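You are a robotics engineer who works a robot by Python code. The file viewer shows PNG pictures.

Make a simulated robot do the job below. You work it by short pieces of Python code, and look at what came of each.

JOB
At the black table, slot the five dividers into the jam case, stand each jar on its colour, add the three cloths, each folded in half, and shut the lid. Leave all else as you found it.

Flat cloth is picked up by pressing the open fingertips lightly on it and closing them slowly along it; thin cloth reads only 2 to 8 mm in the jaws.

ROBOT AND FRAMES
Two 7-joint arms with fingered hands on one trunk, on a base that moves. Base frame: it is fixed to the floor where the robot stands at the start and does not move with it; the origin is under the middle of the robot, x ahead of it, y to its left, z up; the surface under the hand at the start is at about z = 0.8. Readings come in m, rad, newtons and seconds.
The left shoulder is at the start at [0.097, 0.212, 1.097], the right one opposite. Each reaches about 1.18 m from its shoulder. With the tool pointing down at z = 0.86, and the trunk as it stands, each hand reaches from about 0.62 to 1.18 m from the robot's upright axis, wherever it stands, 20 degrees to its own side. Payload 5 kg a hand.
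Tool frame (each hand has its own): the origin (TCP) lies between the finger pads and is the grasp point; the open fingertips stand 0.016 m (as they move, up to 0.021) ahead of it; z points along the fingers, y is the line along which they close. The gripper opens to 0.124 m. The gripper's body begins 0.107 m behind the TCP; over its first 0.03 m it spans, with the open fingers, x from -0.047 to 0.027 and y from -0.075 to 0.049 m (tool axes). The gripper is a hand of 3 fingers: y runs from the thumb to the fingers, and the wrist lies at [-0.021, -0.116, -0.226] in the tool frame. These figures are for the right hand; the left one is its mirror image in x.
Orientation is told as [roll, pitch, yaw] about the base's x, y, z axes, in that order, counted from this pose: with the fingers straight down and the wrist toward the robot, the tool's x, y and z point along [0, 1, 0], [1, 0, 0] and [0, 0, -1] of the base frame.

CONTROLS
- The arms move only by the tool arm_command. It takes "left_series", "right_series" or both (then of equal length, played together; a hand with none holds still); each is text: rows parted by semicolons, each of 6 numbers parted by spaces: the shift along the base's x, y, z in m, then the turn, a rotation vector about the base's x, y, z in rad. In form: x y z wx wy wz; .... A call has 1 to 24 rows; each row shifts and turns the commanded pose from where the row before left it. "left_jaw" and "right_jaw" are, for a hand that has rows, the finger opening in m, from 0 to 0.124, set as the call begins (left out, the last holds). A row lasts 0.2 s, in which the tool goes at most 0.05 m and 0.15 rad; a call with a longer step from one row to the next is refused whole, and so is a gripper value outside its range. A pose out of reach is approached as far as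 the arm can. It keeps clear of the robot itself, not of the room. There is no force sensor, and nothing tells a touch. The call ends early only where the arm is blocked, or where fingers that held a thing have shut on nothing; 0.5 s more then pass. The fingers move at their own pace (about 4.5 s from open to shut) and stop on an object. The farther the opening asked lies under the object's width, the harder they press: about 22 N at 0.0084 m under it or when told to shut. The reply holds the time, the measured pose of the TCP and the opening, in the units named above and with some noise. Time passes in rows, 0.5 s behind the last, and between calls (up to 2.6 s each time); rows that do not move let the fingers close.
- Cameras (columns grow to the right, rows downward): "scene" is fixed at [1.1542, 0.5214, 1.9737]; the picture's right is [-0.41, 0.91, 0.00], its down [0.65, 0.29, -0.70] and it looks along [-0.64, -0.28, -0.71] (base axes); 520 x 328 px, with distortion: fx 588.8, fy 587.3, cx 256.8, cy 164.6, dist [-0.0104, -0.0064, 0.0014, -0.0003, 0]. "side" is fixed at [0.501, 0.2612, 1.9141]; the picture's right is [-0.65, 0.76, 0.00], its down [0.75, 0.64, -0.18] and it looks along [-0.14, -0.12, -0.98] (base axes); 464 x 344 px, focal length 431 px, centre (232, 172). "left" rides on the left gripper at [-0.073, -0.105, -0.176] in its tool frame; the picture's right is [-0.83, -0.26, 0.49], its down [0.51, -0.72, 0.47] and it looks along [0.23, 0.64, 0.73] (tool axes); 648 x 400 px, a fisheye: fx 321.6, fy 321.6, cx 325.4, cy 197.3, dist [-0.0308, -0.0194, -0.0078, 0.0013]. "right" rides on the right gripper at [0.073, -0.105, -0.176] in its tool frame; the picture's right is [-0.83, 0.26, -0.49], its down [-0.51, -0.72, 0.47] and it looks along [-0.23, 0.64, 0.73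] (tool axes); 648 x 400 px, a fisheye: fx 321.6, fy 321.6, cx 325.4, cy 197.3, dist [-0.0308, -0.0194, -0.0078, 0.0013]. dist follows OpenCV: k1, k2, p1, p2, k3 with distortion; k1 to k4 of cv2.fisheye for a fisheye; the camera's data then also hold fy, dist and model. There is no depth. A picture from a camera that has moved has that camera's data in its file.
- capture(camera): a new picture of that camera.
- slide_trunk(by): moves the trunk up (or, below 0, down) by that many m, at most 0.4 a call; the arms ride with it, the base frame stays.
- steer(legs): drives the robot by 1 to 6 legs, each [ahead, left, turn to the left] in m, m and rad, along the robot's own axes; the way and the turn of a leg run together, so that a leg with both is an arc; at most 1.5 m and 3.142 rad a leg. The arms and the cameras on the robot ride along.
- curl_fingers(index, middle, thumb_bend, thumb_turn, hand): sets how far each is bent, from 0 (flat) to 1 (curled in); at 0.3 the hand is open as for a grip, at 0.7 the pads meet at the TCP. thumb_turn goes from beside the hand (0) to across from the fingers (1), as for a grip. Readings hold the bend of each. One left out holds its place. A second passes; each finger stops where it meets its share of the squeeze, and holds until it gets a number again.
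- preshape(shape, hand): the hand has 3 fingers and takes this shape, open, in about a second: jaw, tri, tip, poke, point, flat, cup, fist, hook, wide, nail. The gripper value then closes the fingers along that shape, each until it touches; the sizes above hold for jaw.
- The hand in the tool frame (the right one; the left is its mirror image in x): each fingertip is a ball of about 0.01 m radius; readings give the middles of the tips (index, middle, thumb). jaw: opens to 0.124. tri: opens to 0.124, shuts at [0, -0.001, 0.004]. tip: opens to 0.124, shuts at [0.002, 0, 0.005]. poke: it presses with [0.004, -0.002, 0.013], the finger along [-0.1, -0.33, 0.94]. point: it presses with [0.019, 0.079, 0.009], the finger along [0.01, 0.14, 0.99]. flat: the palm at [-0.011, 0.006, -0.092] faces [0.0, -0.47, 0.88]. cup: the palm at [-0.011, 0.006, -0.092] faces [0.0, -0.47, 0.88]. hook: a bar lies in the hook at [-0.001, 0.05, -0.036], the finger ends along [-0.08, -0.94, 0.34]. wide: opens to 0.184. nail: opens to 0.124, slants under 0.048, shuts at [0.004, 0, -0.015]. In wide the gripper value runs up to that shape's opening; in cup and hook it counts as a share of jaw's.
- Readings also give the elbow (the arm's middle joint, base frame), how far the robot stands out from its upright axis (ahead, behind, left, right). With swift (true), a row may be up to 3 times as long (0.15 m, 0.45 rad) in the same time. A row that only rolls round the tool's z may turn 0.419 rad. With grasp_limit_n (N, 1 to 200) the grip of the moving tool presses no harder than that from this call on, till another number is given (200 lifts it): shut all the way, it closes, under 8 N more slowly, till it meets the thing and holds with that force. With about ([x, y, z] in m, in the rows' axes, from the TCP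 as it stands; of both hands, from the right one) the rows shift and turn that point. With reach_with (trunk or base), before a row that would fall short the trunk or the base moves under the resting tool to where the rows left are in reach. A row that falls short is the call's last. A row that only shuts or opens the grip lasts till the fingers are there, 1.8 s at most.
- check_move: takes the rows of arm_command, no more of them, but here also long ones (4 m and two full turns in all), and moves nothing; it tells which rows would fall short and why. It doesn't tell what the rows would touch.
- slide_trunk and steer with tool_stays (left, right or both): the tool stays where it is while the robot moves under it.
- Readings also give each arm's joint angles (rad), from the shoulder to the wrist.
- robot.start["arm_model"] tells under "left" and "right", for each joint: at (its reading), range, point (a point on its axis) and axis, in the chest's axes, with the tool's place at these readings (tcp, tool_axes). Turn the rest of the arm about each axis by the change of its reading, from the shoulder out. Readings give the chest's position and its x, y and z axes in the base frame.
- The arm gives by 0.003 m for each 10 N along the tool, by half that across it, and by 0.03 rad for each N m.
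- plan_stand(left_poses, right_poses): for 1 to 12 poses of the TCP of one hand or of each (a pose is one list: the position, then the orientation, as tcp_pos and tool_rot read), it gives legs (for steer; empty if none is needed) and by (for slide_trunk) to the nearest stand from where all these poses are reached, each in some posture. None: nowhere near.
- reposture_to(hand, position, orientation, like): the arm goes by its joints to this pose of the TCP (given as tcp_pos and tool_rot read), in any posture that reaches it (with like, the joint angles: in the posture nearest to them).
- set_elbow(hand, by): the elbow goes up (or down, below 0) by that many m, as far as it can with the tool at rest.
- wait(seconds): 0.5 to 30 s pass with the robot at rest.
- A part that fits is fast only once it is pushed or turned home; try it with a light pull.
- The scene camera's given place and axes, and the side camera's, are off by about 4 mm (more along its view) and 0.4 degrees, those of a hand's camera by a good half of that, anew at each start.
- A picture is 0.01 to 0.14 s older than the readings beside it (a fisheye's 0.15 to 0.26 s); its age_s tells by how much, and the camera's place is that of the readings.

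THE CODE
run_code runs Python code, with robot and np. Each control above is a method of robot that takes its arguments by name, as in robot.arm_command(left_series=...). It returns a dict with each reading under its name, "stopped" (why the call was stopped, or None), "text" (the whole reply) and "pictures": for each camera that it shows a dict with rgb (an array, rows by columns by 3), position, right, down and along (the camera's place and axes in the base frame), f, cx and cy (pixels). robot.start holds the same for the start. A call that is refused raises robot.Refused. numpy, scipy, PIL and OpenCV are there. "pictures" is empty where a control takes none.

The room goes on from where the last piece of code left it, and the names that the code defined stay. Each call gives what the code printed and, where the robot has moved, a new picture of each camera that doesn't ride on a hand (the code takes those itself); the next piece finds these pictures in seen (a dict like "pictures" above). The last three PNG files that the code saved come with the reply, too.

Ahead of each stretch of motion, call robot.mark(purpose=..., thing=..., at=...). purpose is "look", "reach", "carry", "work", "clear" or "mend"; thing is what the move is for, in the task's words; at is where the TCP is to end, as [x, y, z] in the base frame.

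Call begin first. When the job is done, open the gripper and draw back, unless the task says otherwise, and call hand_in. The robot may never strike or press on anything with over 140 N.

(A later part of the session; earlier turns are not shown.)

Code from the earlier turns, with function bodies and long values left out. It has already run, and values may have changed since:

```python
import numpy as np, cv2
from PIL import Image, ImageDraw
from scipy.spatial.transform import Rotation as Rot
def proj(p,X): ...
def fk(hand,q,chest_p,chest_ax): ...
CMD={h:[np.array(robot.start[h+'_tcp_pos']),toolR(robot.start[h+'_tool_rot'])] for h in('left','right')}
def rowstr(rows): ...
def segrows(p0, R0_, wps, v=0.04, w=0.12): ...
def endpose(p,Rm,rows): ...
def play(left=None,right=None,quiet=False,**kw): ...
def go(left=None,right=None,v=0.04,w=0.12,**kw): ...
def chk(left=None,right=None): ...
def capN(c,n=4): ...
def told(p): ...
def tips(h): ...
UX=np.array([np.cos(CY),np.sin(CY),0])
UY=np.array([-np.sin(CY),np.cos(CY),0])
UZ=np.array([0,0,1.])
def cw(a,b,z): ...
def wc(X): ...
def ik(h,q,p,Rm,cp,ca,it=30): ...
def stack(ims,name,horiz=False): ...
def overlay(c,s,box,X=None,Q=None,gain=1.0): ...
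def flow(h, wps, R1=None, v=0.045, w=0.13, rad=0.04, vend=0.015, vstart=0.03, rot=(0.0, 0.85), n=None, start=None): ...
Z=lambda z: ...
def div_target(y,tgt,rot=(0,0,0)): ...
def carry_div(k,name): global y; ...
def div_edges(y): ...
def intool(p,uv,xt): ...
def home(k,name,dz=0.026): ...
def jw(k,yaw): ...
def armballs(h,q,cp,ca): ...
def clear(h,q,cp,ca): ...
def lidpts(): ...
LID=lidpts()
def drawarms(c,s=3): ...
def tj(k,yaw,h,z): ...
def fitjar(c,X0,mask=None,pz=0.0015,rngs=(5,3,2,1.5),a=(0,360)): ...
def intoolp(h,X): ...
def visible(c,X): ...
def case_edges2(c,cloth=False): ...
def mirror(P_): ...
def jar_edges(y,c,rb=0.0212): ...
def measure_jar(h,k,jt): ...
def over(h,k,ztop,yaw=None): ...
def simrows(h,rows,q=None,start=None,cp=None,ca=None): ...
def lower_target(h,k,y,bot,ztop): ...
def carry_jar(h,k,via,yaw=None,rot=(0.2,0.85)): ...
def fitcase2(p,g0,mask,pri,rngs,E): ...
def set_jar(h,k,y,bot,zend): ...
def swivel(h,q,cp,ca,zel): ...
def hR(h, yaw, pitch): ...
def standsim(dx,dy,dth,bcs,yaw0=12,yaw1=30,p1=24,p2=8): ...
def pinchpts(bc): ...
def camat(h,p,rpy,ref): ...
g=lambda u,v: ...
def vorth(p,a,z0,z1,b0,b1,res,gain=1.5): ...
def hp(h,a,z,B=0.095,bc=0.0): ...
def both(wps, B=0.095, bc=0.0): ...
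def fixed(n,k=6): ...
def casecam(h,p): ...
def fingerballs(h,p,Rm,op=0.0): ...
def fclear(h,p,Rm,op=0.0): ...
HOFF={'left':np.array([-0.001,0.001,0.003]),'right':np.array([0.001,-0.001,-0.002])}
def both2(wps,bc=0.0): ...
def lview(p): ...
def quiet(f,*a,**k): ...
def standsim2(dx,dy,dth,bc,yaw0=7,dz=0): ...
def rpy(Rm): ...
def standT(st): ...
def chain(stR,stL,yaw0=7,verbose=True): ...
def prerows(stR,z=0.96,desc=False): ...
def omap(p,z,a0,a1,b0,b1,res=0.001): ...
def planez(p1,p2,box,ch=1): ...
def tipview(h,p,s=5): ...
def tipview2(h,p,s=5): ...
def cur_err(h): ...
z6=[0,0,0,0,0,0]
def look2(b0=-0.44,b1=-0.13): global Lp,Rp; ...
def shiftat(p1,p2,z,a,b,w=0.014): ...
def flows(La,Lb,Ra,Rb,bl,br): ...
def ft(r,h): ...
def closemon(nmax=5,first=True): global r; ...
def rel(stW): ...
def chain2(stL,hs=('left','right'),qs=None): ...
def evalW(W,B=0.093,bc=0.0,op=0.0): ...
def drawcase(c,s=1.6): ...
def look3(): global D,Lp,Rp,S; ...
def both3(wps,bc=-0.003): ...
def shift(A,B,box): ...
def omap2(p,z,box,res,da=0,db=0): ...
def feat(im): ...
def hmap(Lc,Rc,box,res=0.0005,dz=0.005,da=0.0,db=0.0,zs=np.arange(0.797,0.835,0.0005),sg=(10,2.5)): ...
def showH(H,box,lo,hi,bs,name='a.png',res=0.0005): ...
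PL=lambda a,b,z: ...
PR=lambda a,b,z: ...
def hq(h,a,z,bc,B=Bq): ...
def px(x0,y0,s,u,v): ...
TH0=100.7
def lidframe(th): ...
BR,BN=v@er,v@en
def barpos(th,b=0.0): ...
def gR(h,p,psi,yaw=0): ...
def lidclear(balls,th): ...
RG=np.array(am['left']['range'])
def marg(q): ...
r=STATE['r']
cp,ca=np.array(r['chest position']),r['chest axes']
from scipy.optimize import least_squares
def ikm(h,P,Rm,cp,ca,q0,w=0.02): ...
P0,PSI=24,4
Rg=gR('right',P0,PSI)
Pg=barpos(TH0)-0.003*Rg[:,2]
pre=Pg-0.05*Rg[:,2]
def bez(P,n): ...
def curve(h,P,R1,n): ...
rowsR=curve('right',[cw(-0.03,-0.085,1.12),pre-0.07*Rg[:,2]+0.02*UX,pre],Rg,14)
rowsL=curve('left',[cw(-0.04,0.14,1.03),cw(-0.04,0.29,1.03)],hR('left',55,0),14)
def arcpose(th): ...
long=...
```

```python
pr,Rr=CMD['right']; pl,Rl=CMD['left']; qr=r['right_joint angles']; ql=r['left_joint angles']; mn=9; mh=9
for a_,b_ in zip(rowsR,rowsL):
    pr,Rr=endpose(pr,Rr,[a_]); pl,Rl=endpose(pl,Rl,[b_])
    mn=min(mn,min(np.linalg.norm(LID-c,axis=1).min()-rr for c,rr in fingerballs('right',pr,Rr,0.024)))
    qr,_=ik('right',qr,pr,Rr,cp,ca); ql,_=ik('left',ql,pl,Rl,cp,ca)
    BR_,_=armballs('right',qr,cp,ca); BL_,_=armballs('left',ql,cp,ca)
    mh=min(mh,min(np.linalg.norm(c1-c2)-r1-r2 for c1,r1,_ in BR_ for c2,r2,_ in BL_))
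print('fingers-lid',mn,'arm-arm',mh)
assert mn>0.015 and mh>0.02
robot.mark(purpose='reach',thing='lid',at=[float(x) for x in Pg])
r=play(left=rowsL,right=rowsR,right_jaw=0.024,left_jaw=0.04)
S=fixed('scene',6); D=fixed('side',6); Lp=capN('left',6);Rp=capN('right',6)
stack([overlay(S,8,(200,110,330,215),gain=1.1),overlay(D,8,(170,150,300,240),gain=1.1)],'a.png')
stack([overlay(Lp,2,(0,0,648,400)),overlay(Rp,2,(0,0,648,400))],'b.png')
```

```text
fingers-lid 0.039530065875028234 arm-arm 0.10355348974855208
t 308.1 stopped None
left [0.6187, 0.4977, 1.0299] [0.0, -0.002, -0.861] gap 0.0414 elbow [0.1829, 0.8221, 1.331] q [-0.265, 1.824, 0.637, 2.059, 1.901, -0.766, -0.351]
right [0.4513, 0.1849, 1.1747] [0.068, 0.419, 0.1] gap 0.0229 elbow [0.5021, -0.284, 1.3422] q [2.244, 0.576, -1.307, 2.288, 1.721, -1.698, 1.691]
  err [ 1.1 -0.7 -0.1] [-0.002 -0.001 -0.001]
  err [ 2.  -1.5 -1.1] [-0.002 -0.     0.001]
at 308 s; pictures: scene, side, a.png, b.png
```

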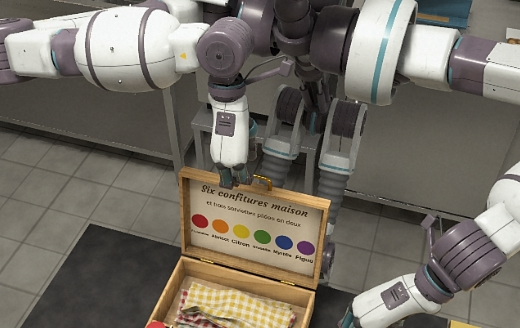

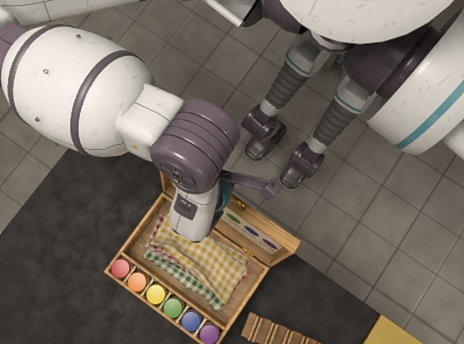

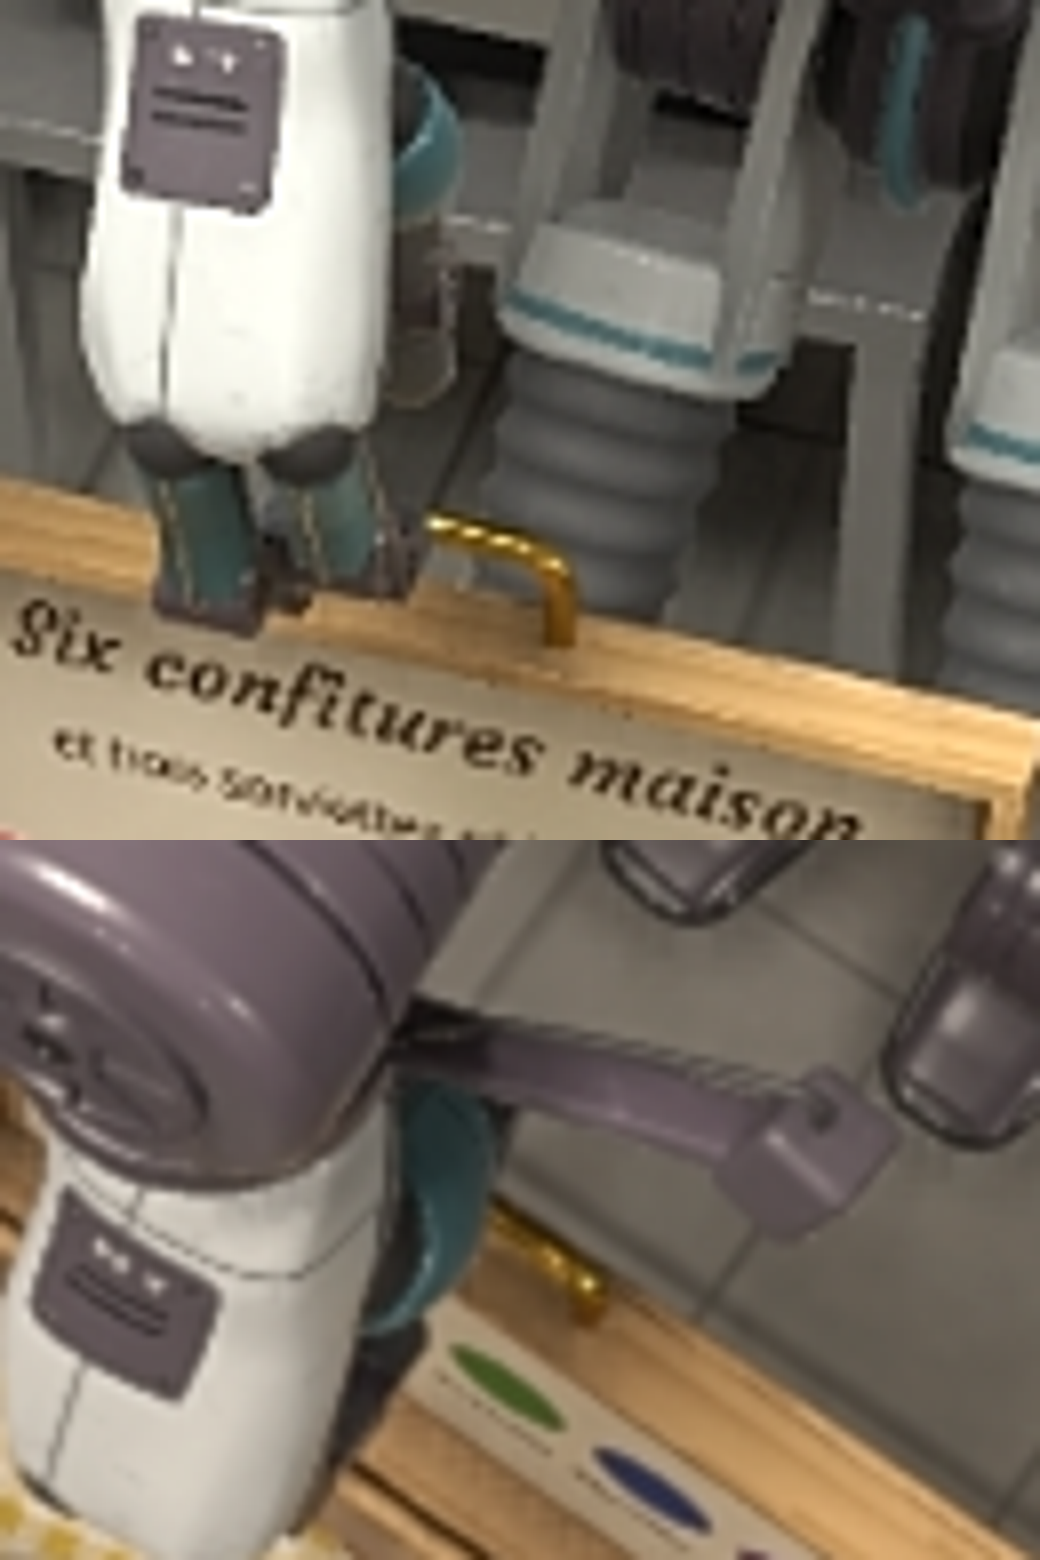

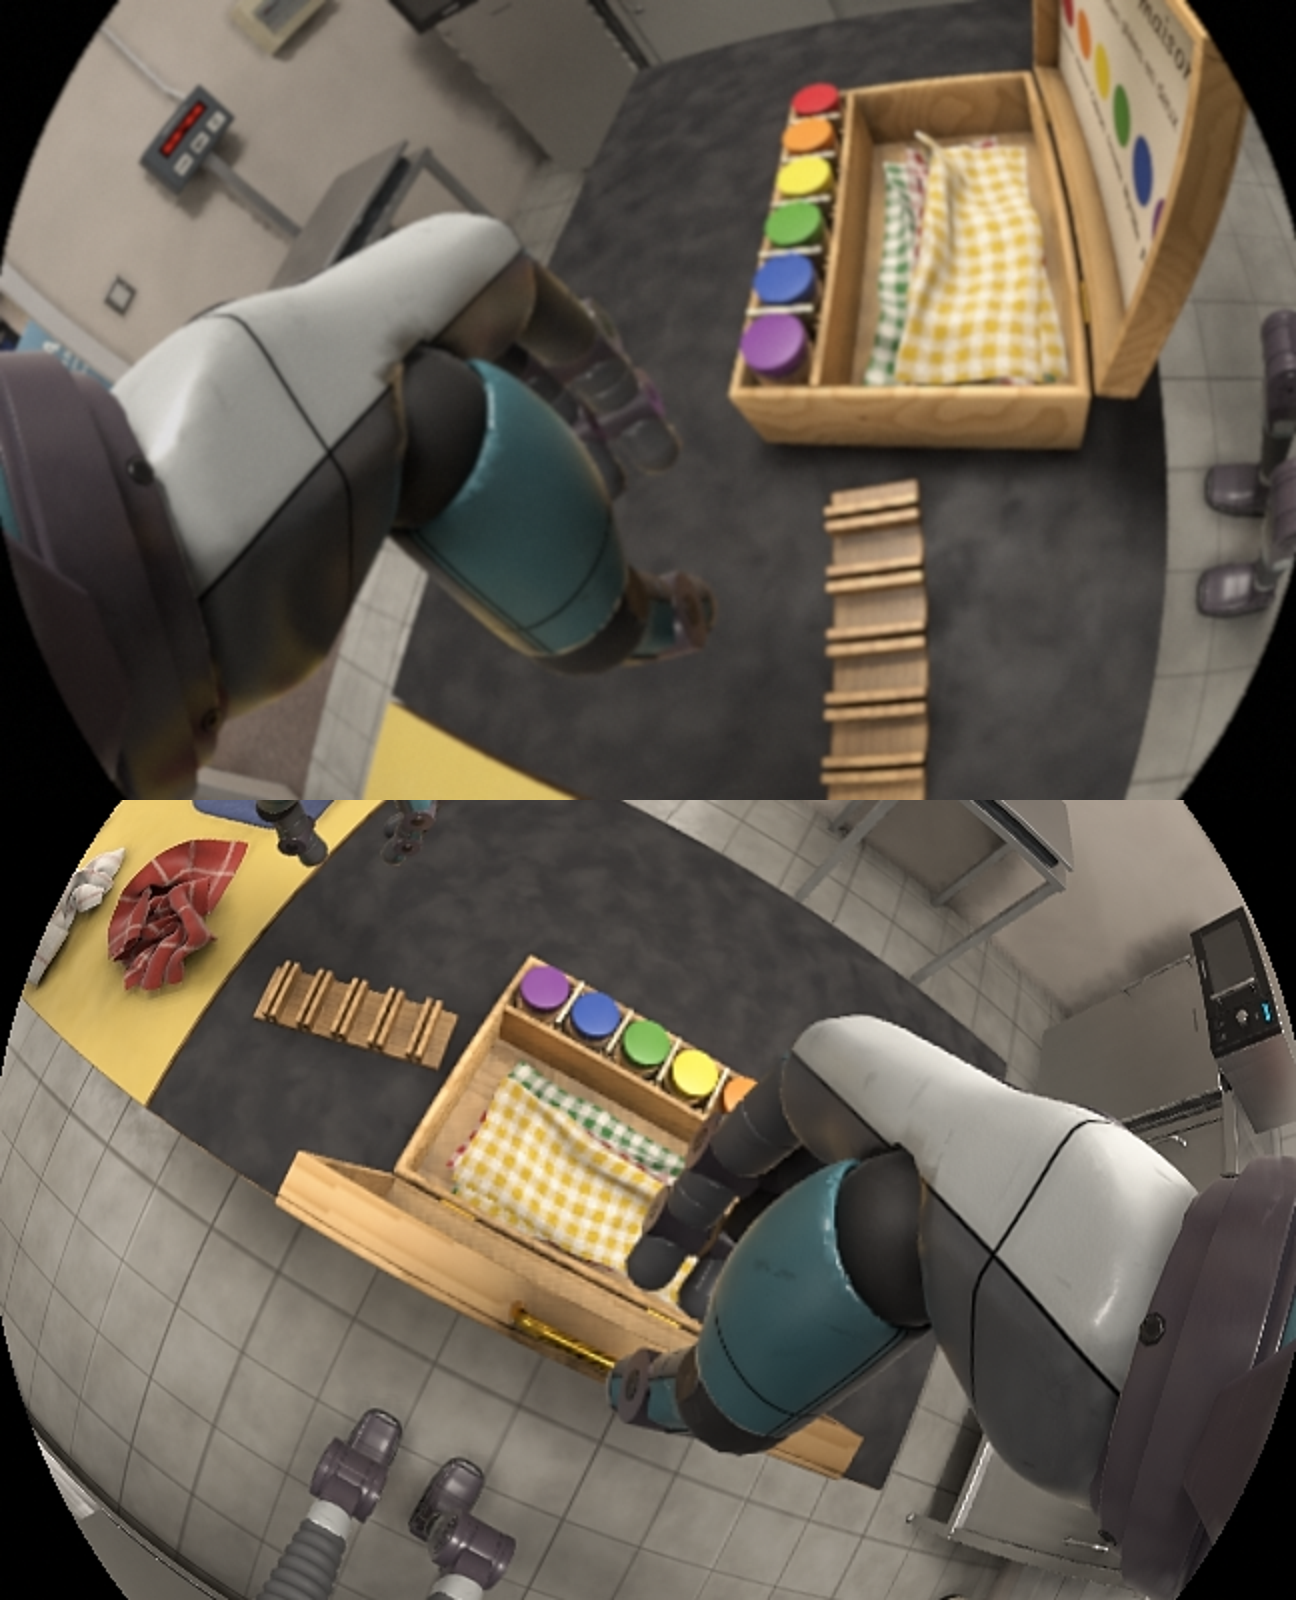

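```python
def lidpts(th):
    o,er,en=lidframe(th); L=0.2345
    P=[o+L*er+s*0.157*UY+n*en for s in(1,-1) for n in(0,0.026)]+[o+s*0.157*UY+n*en for s in(1,-1) for n in(0,0.026)]
    P+=[barpos(th,b) for b in np.linspace(-0.035,0.035,5)]+[o+L*er+BN*en+s*0.0346*UY for s in(1,-1)]
    return P
def draw(p,s,box,P,gain=1.0,col=(0,255,255)):
    x0,y0,x1,y1=box
    im=Image.fromarray(np.clip(p['rgb'][y0:y1,x0:x1]*gain,0,255).astype(np.uint8)).resize((int((x1-x0)*s),int((y1-y0)*s)),Image.BICUBIC); dd=ImageDraw.Draw(im)
    for X in P:
        u,v=proj(p,np.array(X)); u=(u+0.5-x0)*s; v=(v+0.5-y0)*s; dd.ellipse([u-2.5,v-2.5,u+2.5,v+2.5],fill=col)
    return im
rim=[cw(a,b,0.873) for a in(0.032,-0.198) for b in(0.157,-0.157)]
stack([draw(told(Rp),4,(120,60,450,350),lidpts(TH0)+rim+list(tips('right'))),],'a.png')
stack([draw(told(Lp),4,(350,0,648,240),lidpts(TH0)+rim),draw(S,7,(200,150,340,215),lidpts(TH0)+list(tips('right')),1.1)],'b.png')
print(wc(told(Rp)['position']))
```

```text
[-0.26029992  0.05627338  1.38472197]
at 308 s; pictures: a.png, b.png
```

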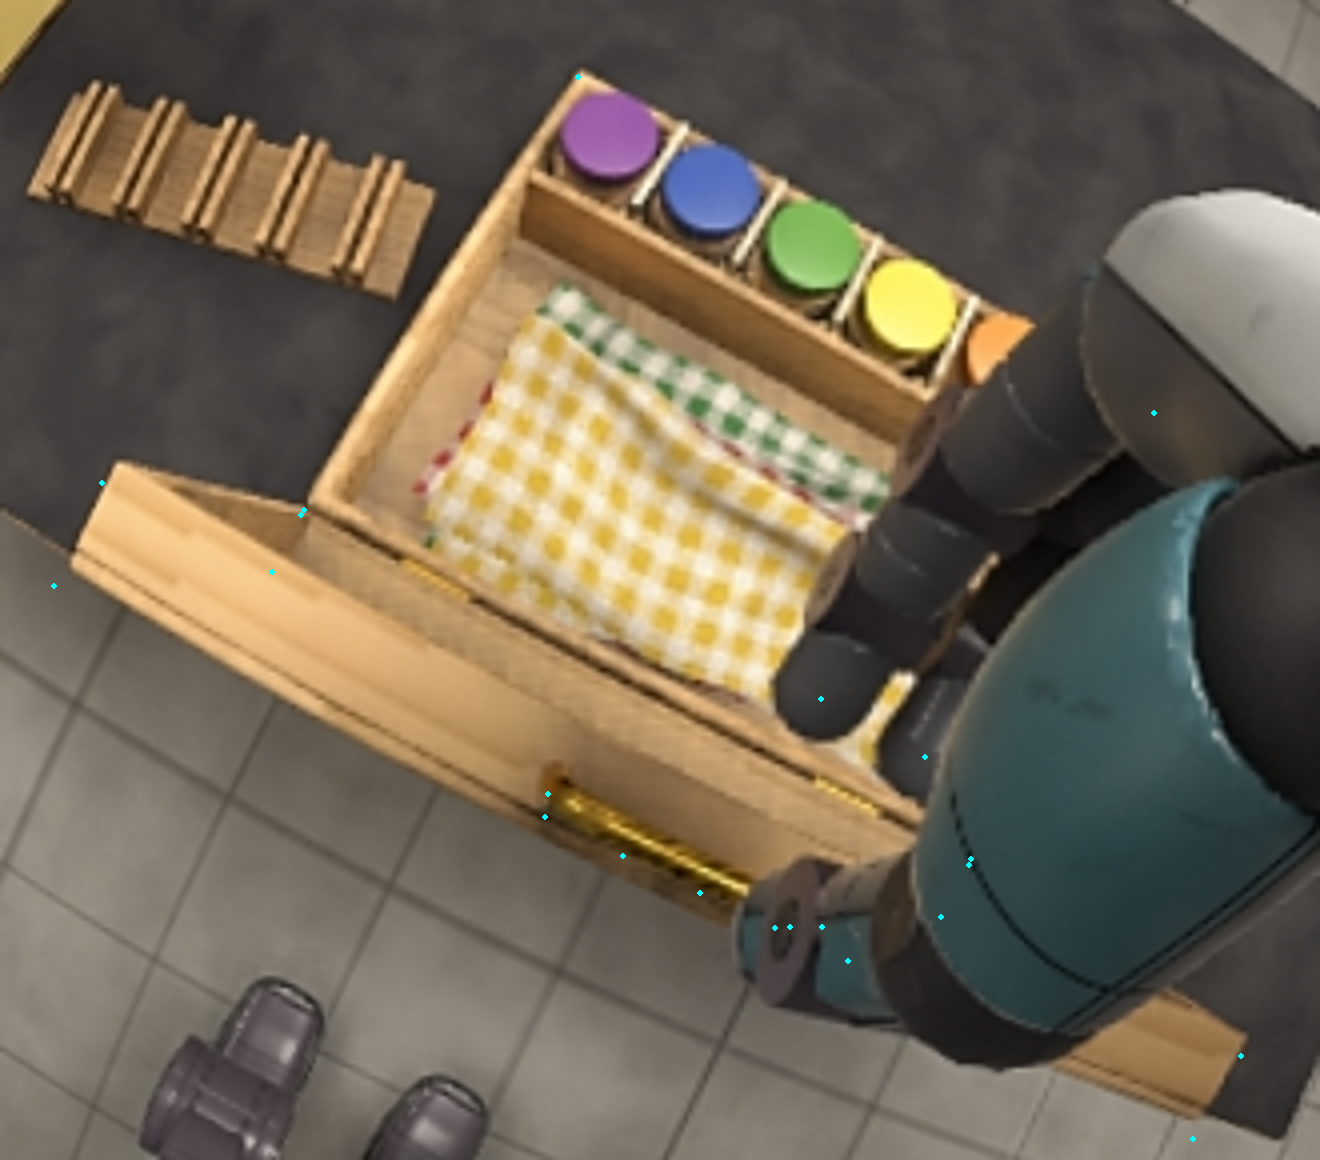

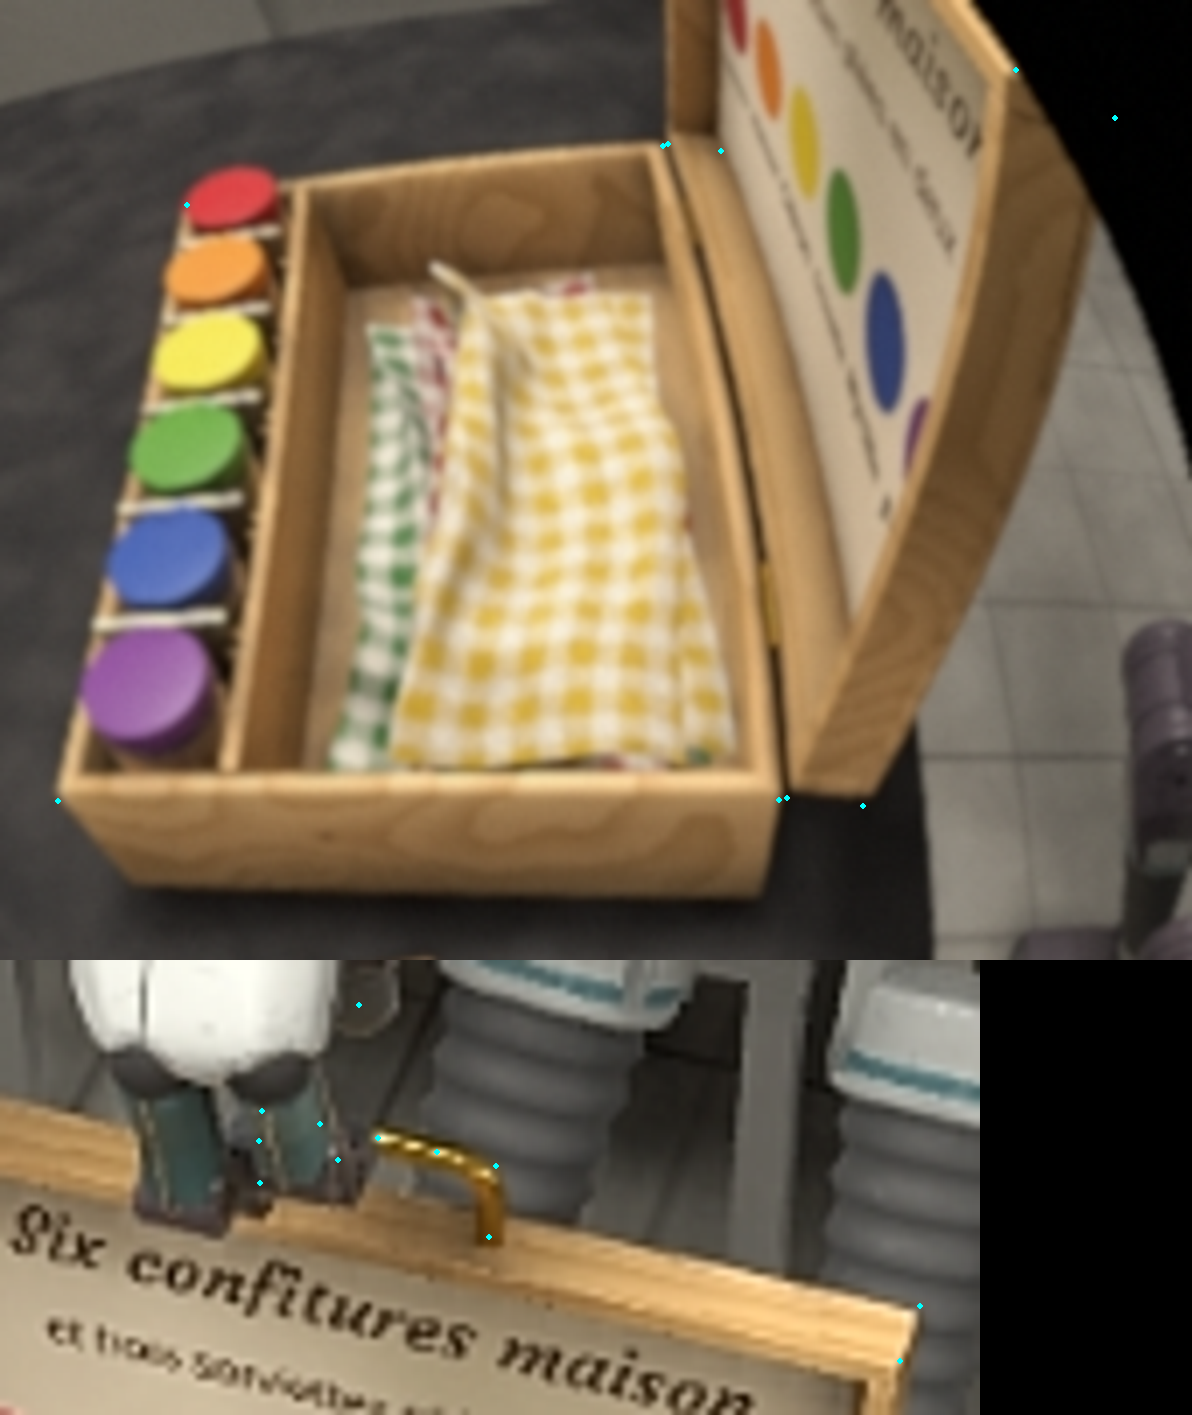

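```python
LOFF=0.003*UX-0.0005*UZ
tgt=Pg+LOFF+np.array([-0.001,0.0,0.0005])
p0=CMD['right'][0]
wps=[(p0+(tgt-p0)*s+0.0*UX,Rg,1) for s in(0.35,0.68,0.9,1.0)]
r=play(right=segrows(*CMD['right'],wps),right_jaw=0.02)
S=fixed('scene',6); Rp=capN('right',6)
print(wc(r['right_tcp_pos']),[np.round(wc(t),4) for t in tips('right')])
stack([draw(told(Rp),7,(220,200,390,350),[x+0.0043*UX for x in lidpts(TH0)]+list(tips('right')),1.3),draw(S,10,(215,145,305,210),lidpts(TH0)+list(tips('right')),1.2)],'a.png')
```

```text
t 309.3 stopped None
right [0.4322, 0.1873, 1.1299] [0.068, 0.419, 0.102] gap 0.0211 elbow [0.5069, -0.282, 1.324] q [2.211, 0.572, -1.361, 2.361, 1.656, -1.658, 1.756]
  err [ 1.5 -0.9 -0.3] [-0.002 -0.     0.003]
[-0.25537609 -0.00114176  1.1299    ] [array([-0.2388,  0.0071,  1.1182]), array([-0.2394, -0.0159,  1.1167]), array([-2.7560e-01, -1.1000e-03,  1.1361e+00])]
at 309 s; pictures: scene, side, a.png
```

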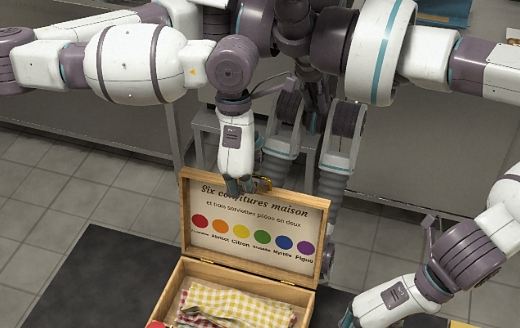

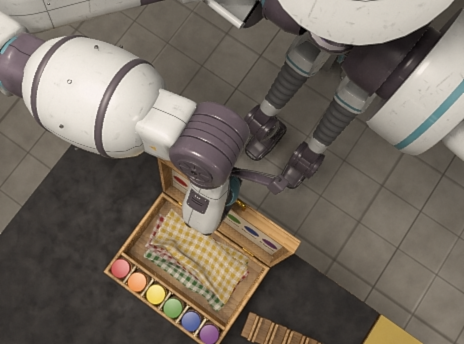

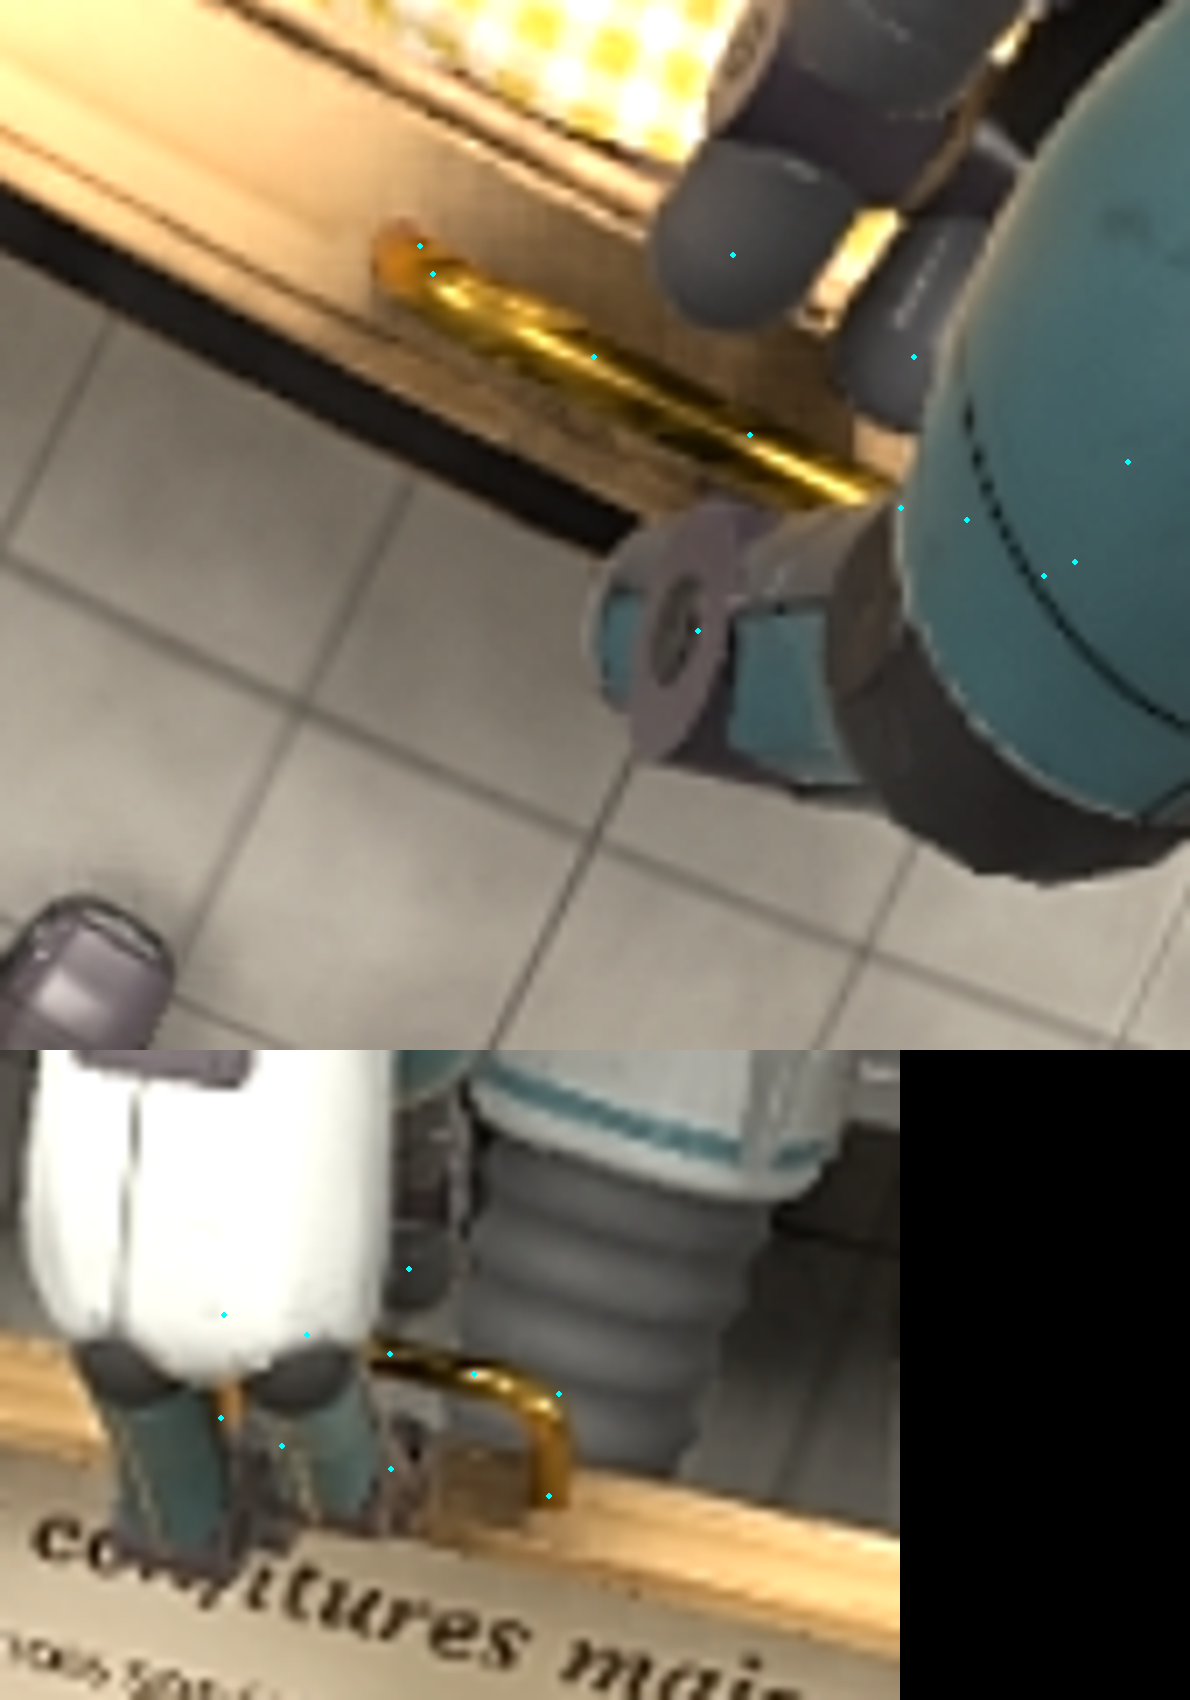

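```python
r=play(right=[z6],right_jaw=0.0,grasp_limit_n=10)
print(r['right_fingertips'],r['right_bend'])
Rp=capN('right',4)
stack([draw(told(Rp),7,(220,200,390,350),[x+0.003*UX for x in lidpts(TH0)]+list(tips('right')),1.3)],'a.png')
def arc(ths):
    W=[]
    for th in ths:
        P,Rm=arcpose(th); k=(TH0-th)/TH0
        W.append((P+(1-k)*(tgt-Pg)+k*np.array([0.0005,0,0.0]),Rm,1))
    return segrows(*CMD['right'],W)
ths=[99,95.5,90,83,75.5,68,60.5,53,45.5,38,31,24.5,18.5,13.5,9.5,6.5,4.5]
AR=arc(ths); print(np.round(np.linalg.norm(np.array(AR)[:,:3],axis=1),3))
print(robot.check_move(right_series=rowstr(AR))['text'])
q=r['right_joint angles']; p,Rm=CMD['right']
for th,row in zip(ths,AR):
    p,Rm=endpose(p,Rm,[row]); q,e=ik('right',q,p,Rm,cp,ca); B,pts=armballs('right',q,cp,ca)
    print(th,np.round(q,2),np.round(pts[3],2),'arm %.3f fing %.4f'%(lidclear([(c,rr) for c,rr,_ in B],th),lidclear(fingerballs('right',p,Rm,0.008),th)))
```

```text
t 311.0 stopped None
right [0.4326, 0.1874, 1.1296] [0.07, 0.419, 0.101] gap 0.0044 elbow [0.507, -0.2819, 1.3231] q [2.211, 0.574, -1.361, 2.363, 1.655, -1.656, 1.756]
  err [ 1.9 -0.8 -0.6] [0.    0.    0.001]
[[0.0086, 0.011, 0.0052], [-0.0159, 0.0111, 0.0042], [0.0001, -0.0133, 0.0029]] [0.69, 0.69, 0.68, 1.0]
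[0.008 0.016 0.025 0.032 0.034 0.034 0.034 0.034 0.034 0.034 0.032 0.03
 0.027 0.023 0.018 0.014 0.009]
every row is in reach
right fingertips at the last pose, as now bent (base frame): [[0.749, 0.227, 0.895], [0.75, 0.203, 0.894], [0.739, 0.218, 0.916]]
99 [ 2.21  0.57 -1.36  2.34  1.66 -1.66  1.74] [ 0.51 -0.28  1.32] arm 0.069 fing 0.0051
95.5 [ 2.2   0.57 -1.37  2.29  1.67 -1.66  1.69] [ 0.51 -0.28  1.32] arm 0.069 fing 0.0055
90 [ 2.19  0.57 -1.37  2.22  1.68 -1.66  1.62] [ 0.51 -0.28  1.32] arm 0.069 fing 0.0063
83 [ 2.17  0.56 -1.38  2.12  1.7  -1.67  1.54] [ 0.51 -0.27  1.31] arm 0.068 fing 0.0072
75.5 [ 2.15  0.54 -1.39  2.01  1.71 -1.68  1.46] [ 0.52 -0.27  1.3 ] arm 0.067 fing 0.0082
68 [ 2.13  0.51 -1.41  1.9   1.72 -1.68  1.37] [ 0.52 -0.26  1.29] arm 0.065 fing 0.0092
60.5 [ 2.11  0.48 -1.42  1.8   1.72 -1.69  1.3 ] [ 0.53 -0.24  1.28] arm 0.064 fing 0.0103
53 [ 2.08  0.45 -1.44  1.68  1.73 -1.7   1.22] [ 0.54 -0.23  1.27] arm 0.062 fing 0.0113
45.5 [ 2.05  0.41 -1.46  1.57  1.73 -1.7   1.15] [ 0.54 -0.21  1.26] arm 0.060 fing 0.0123
38 [ 2.03  0.37 -1.48  1.46  1.74 -1.71  1.08] [ 0.55 -0.19  1.24] arm 0.059 fing 0.0133
31 [ 2.    0.33 -1.49  1.36  1.74 -1.71  1.01] [ 0.55 -0.17  1.23] arm 0.057 fing 0.0122
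24.5 [ 1.97  0.3  -1.51  1.26  1.74 -1.72  0.95] [ 0.56 -0.16  1.21] arm 0.055 fing 0.0111
18.5 [ 1.94  0.26 -1.52  1.17  1.75 -1.73  0.9 ] [ 0.56 -0.14  1.2 ] arm 0.053 fing 0.0102
13.5 [ 1.92  0.23 -1.53  1.1   1.75 -1.73  0.86] [ 0.56 -0.13  1.19] arm 0.052 fing 0.0093
9.5 [ 1.9   0.21 -1.54  1.04  1.75 -1.73  0.82] [ 0.56 -0.11  1.18] arm 0.051 fing 0.0087
6.5 [ 1.88  0.19 -1.55  0.99  1.75 -1.74  0.8 ] [ 0.56 -0.1   1.17] arm 0.050 fing 0.0082
4.5 [ 1.87  0.17 -1.55  0.96  1.75 -1.74  0.78] [ 0.56 -0.1   1.17] arm 0.049 fing 0.0079
at 311 s; pictures: scene, side, a.png
```

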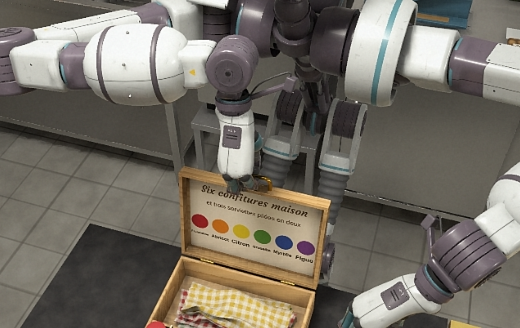

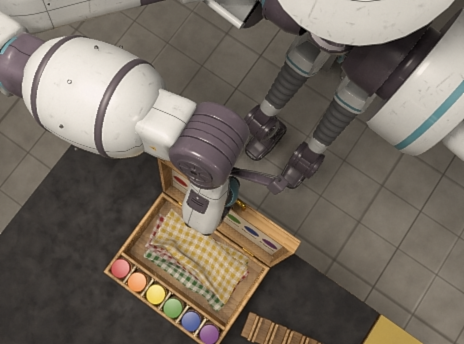

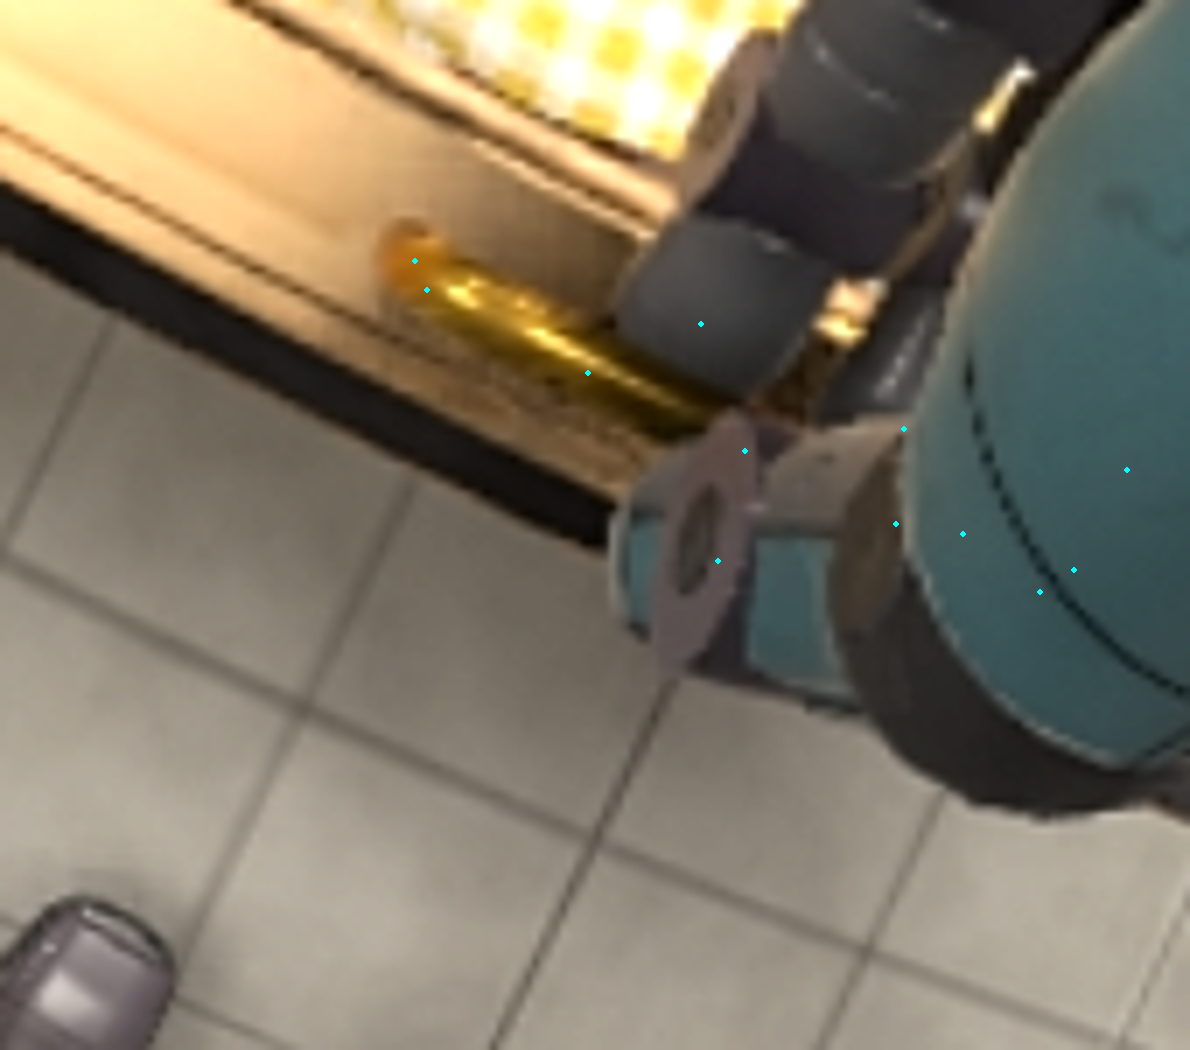

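```python
robot.mark(purpose='work',thing='lid',at=[float(x) for x in arcpose(0)[0]])
r=play(right=arc([99,95.5,90,83,75.5,68,61,55.5,52]))
print(r['right_fingertips'],r['right_bend'])
S=fixed('scene',6); Lp=capN('left',6);Rp=capN('right',6)
stack([draw(told(Rp),5,(200,160,400,350),lidpts(52)+list(tips('right')),1.3),draw(told(Lp),4,(330,0,648,240),lidpts(52)+rim+list(tips('right')))],'a.png')
```

```text
t 313.2 stopped None
right [0.6429, 0.2075, 1.0872] [0.073, 0.743, 0.099] gap 0.0033 elbow [0.5381, -0.2259, 1.265] q [2.073, 0.447, -1.438, 1.665, 1.73, -1.7, 1.208]
  err [ 2.5 -1.5 -1. ] [ 0.002  0.004 -0.003]
[[0.0074, 0.0097, 0.0048], [-0.0156, 0.0101, 0.005], [0.0001, -0.0133, 0.0029]] [0.7, 0.69, 0.68, 1.0]
at 313 s; pictures: scene, side, a.png
```

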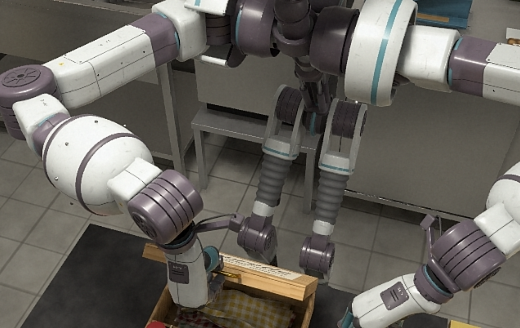

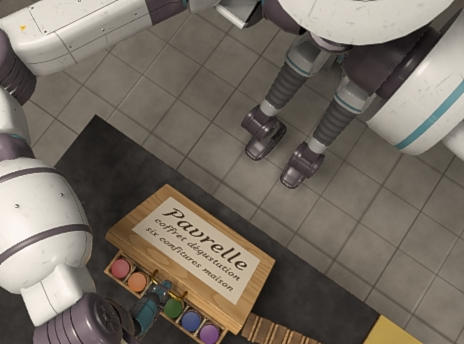

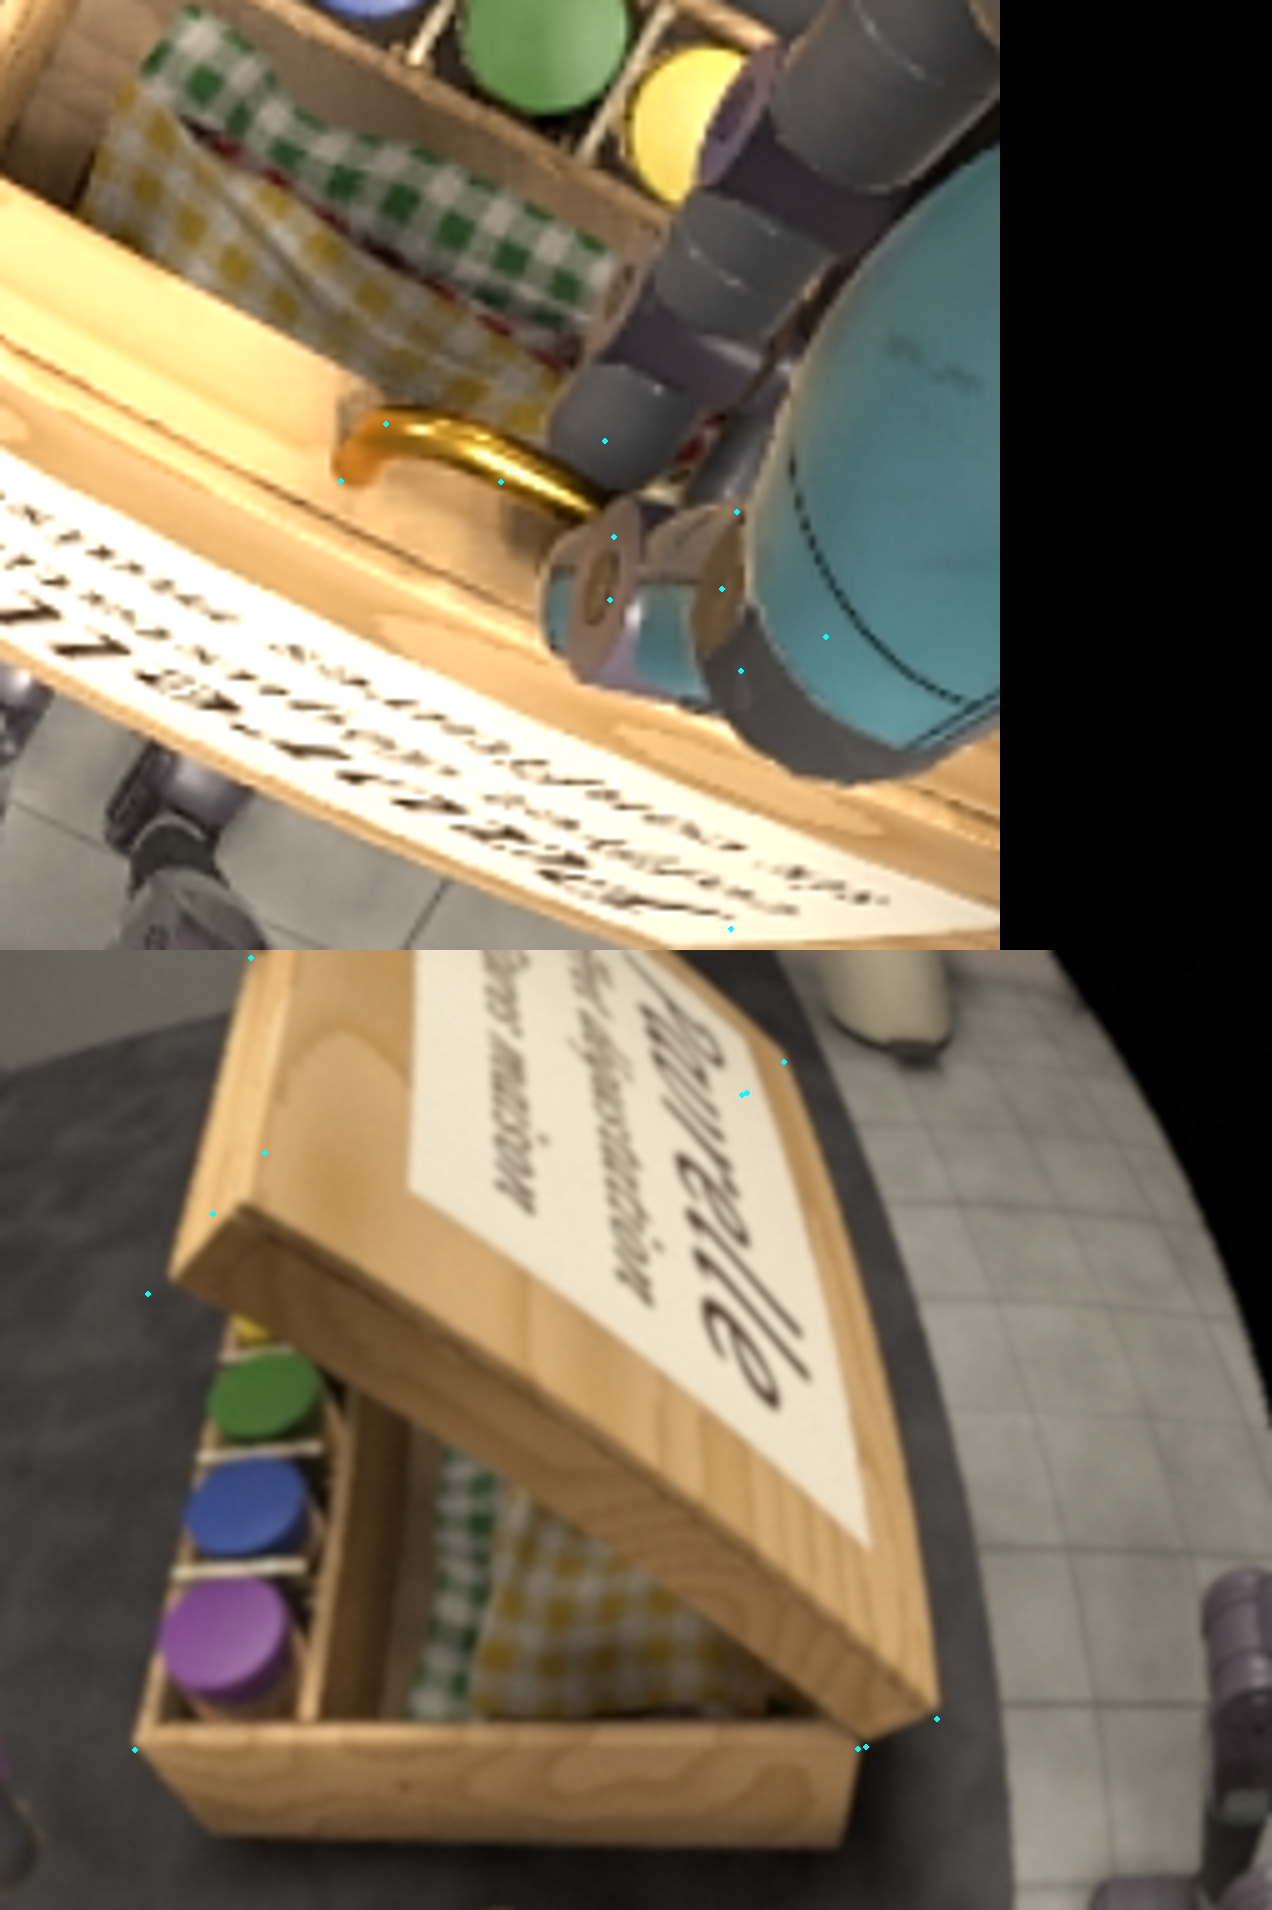

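```python
D=fixed('side',6)
stack([draw(told(Rp),3,(40,60,480,400),lidpts(52)+rim+list(tips('right')),1.0),draw(D,7,(95,175,285,344),lidpts(52)+rim+list(tips('right')),1.2)],'a.png')
```

```text
at 313 s; pictures: none, as the robot has not moved
```

View /tmp/a.png

```text
The path /tmp/a.png does not exist. Please provide a valid path.
```

```python
stack([draw(told(Rp),3,(40,60,480,400),lidpts(52)+rim+list(tips('right')),1.0),draw(D,7,(95,175,285,344),lidpts(52)+rim+list(tips('right')),1.2)],'e.png')
```

```text
at 313 s; pictures: none, as the robot has not moved
```

```python
draw(told(Rp),3,(40,60,480,400),lidpts(52)+rim+list(tips('right')),1.0).save('e.png'); draw(D,7,(95,175,285,344),lidpts(52)+rim+list(tips('right')),1.2).save('f.png')
```

```text
at 313 s; pictures: e.png, f.png
```

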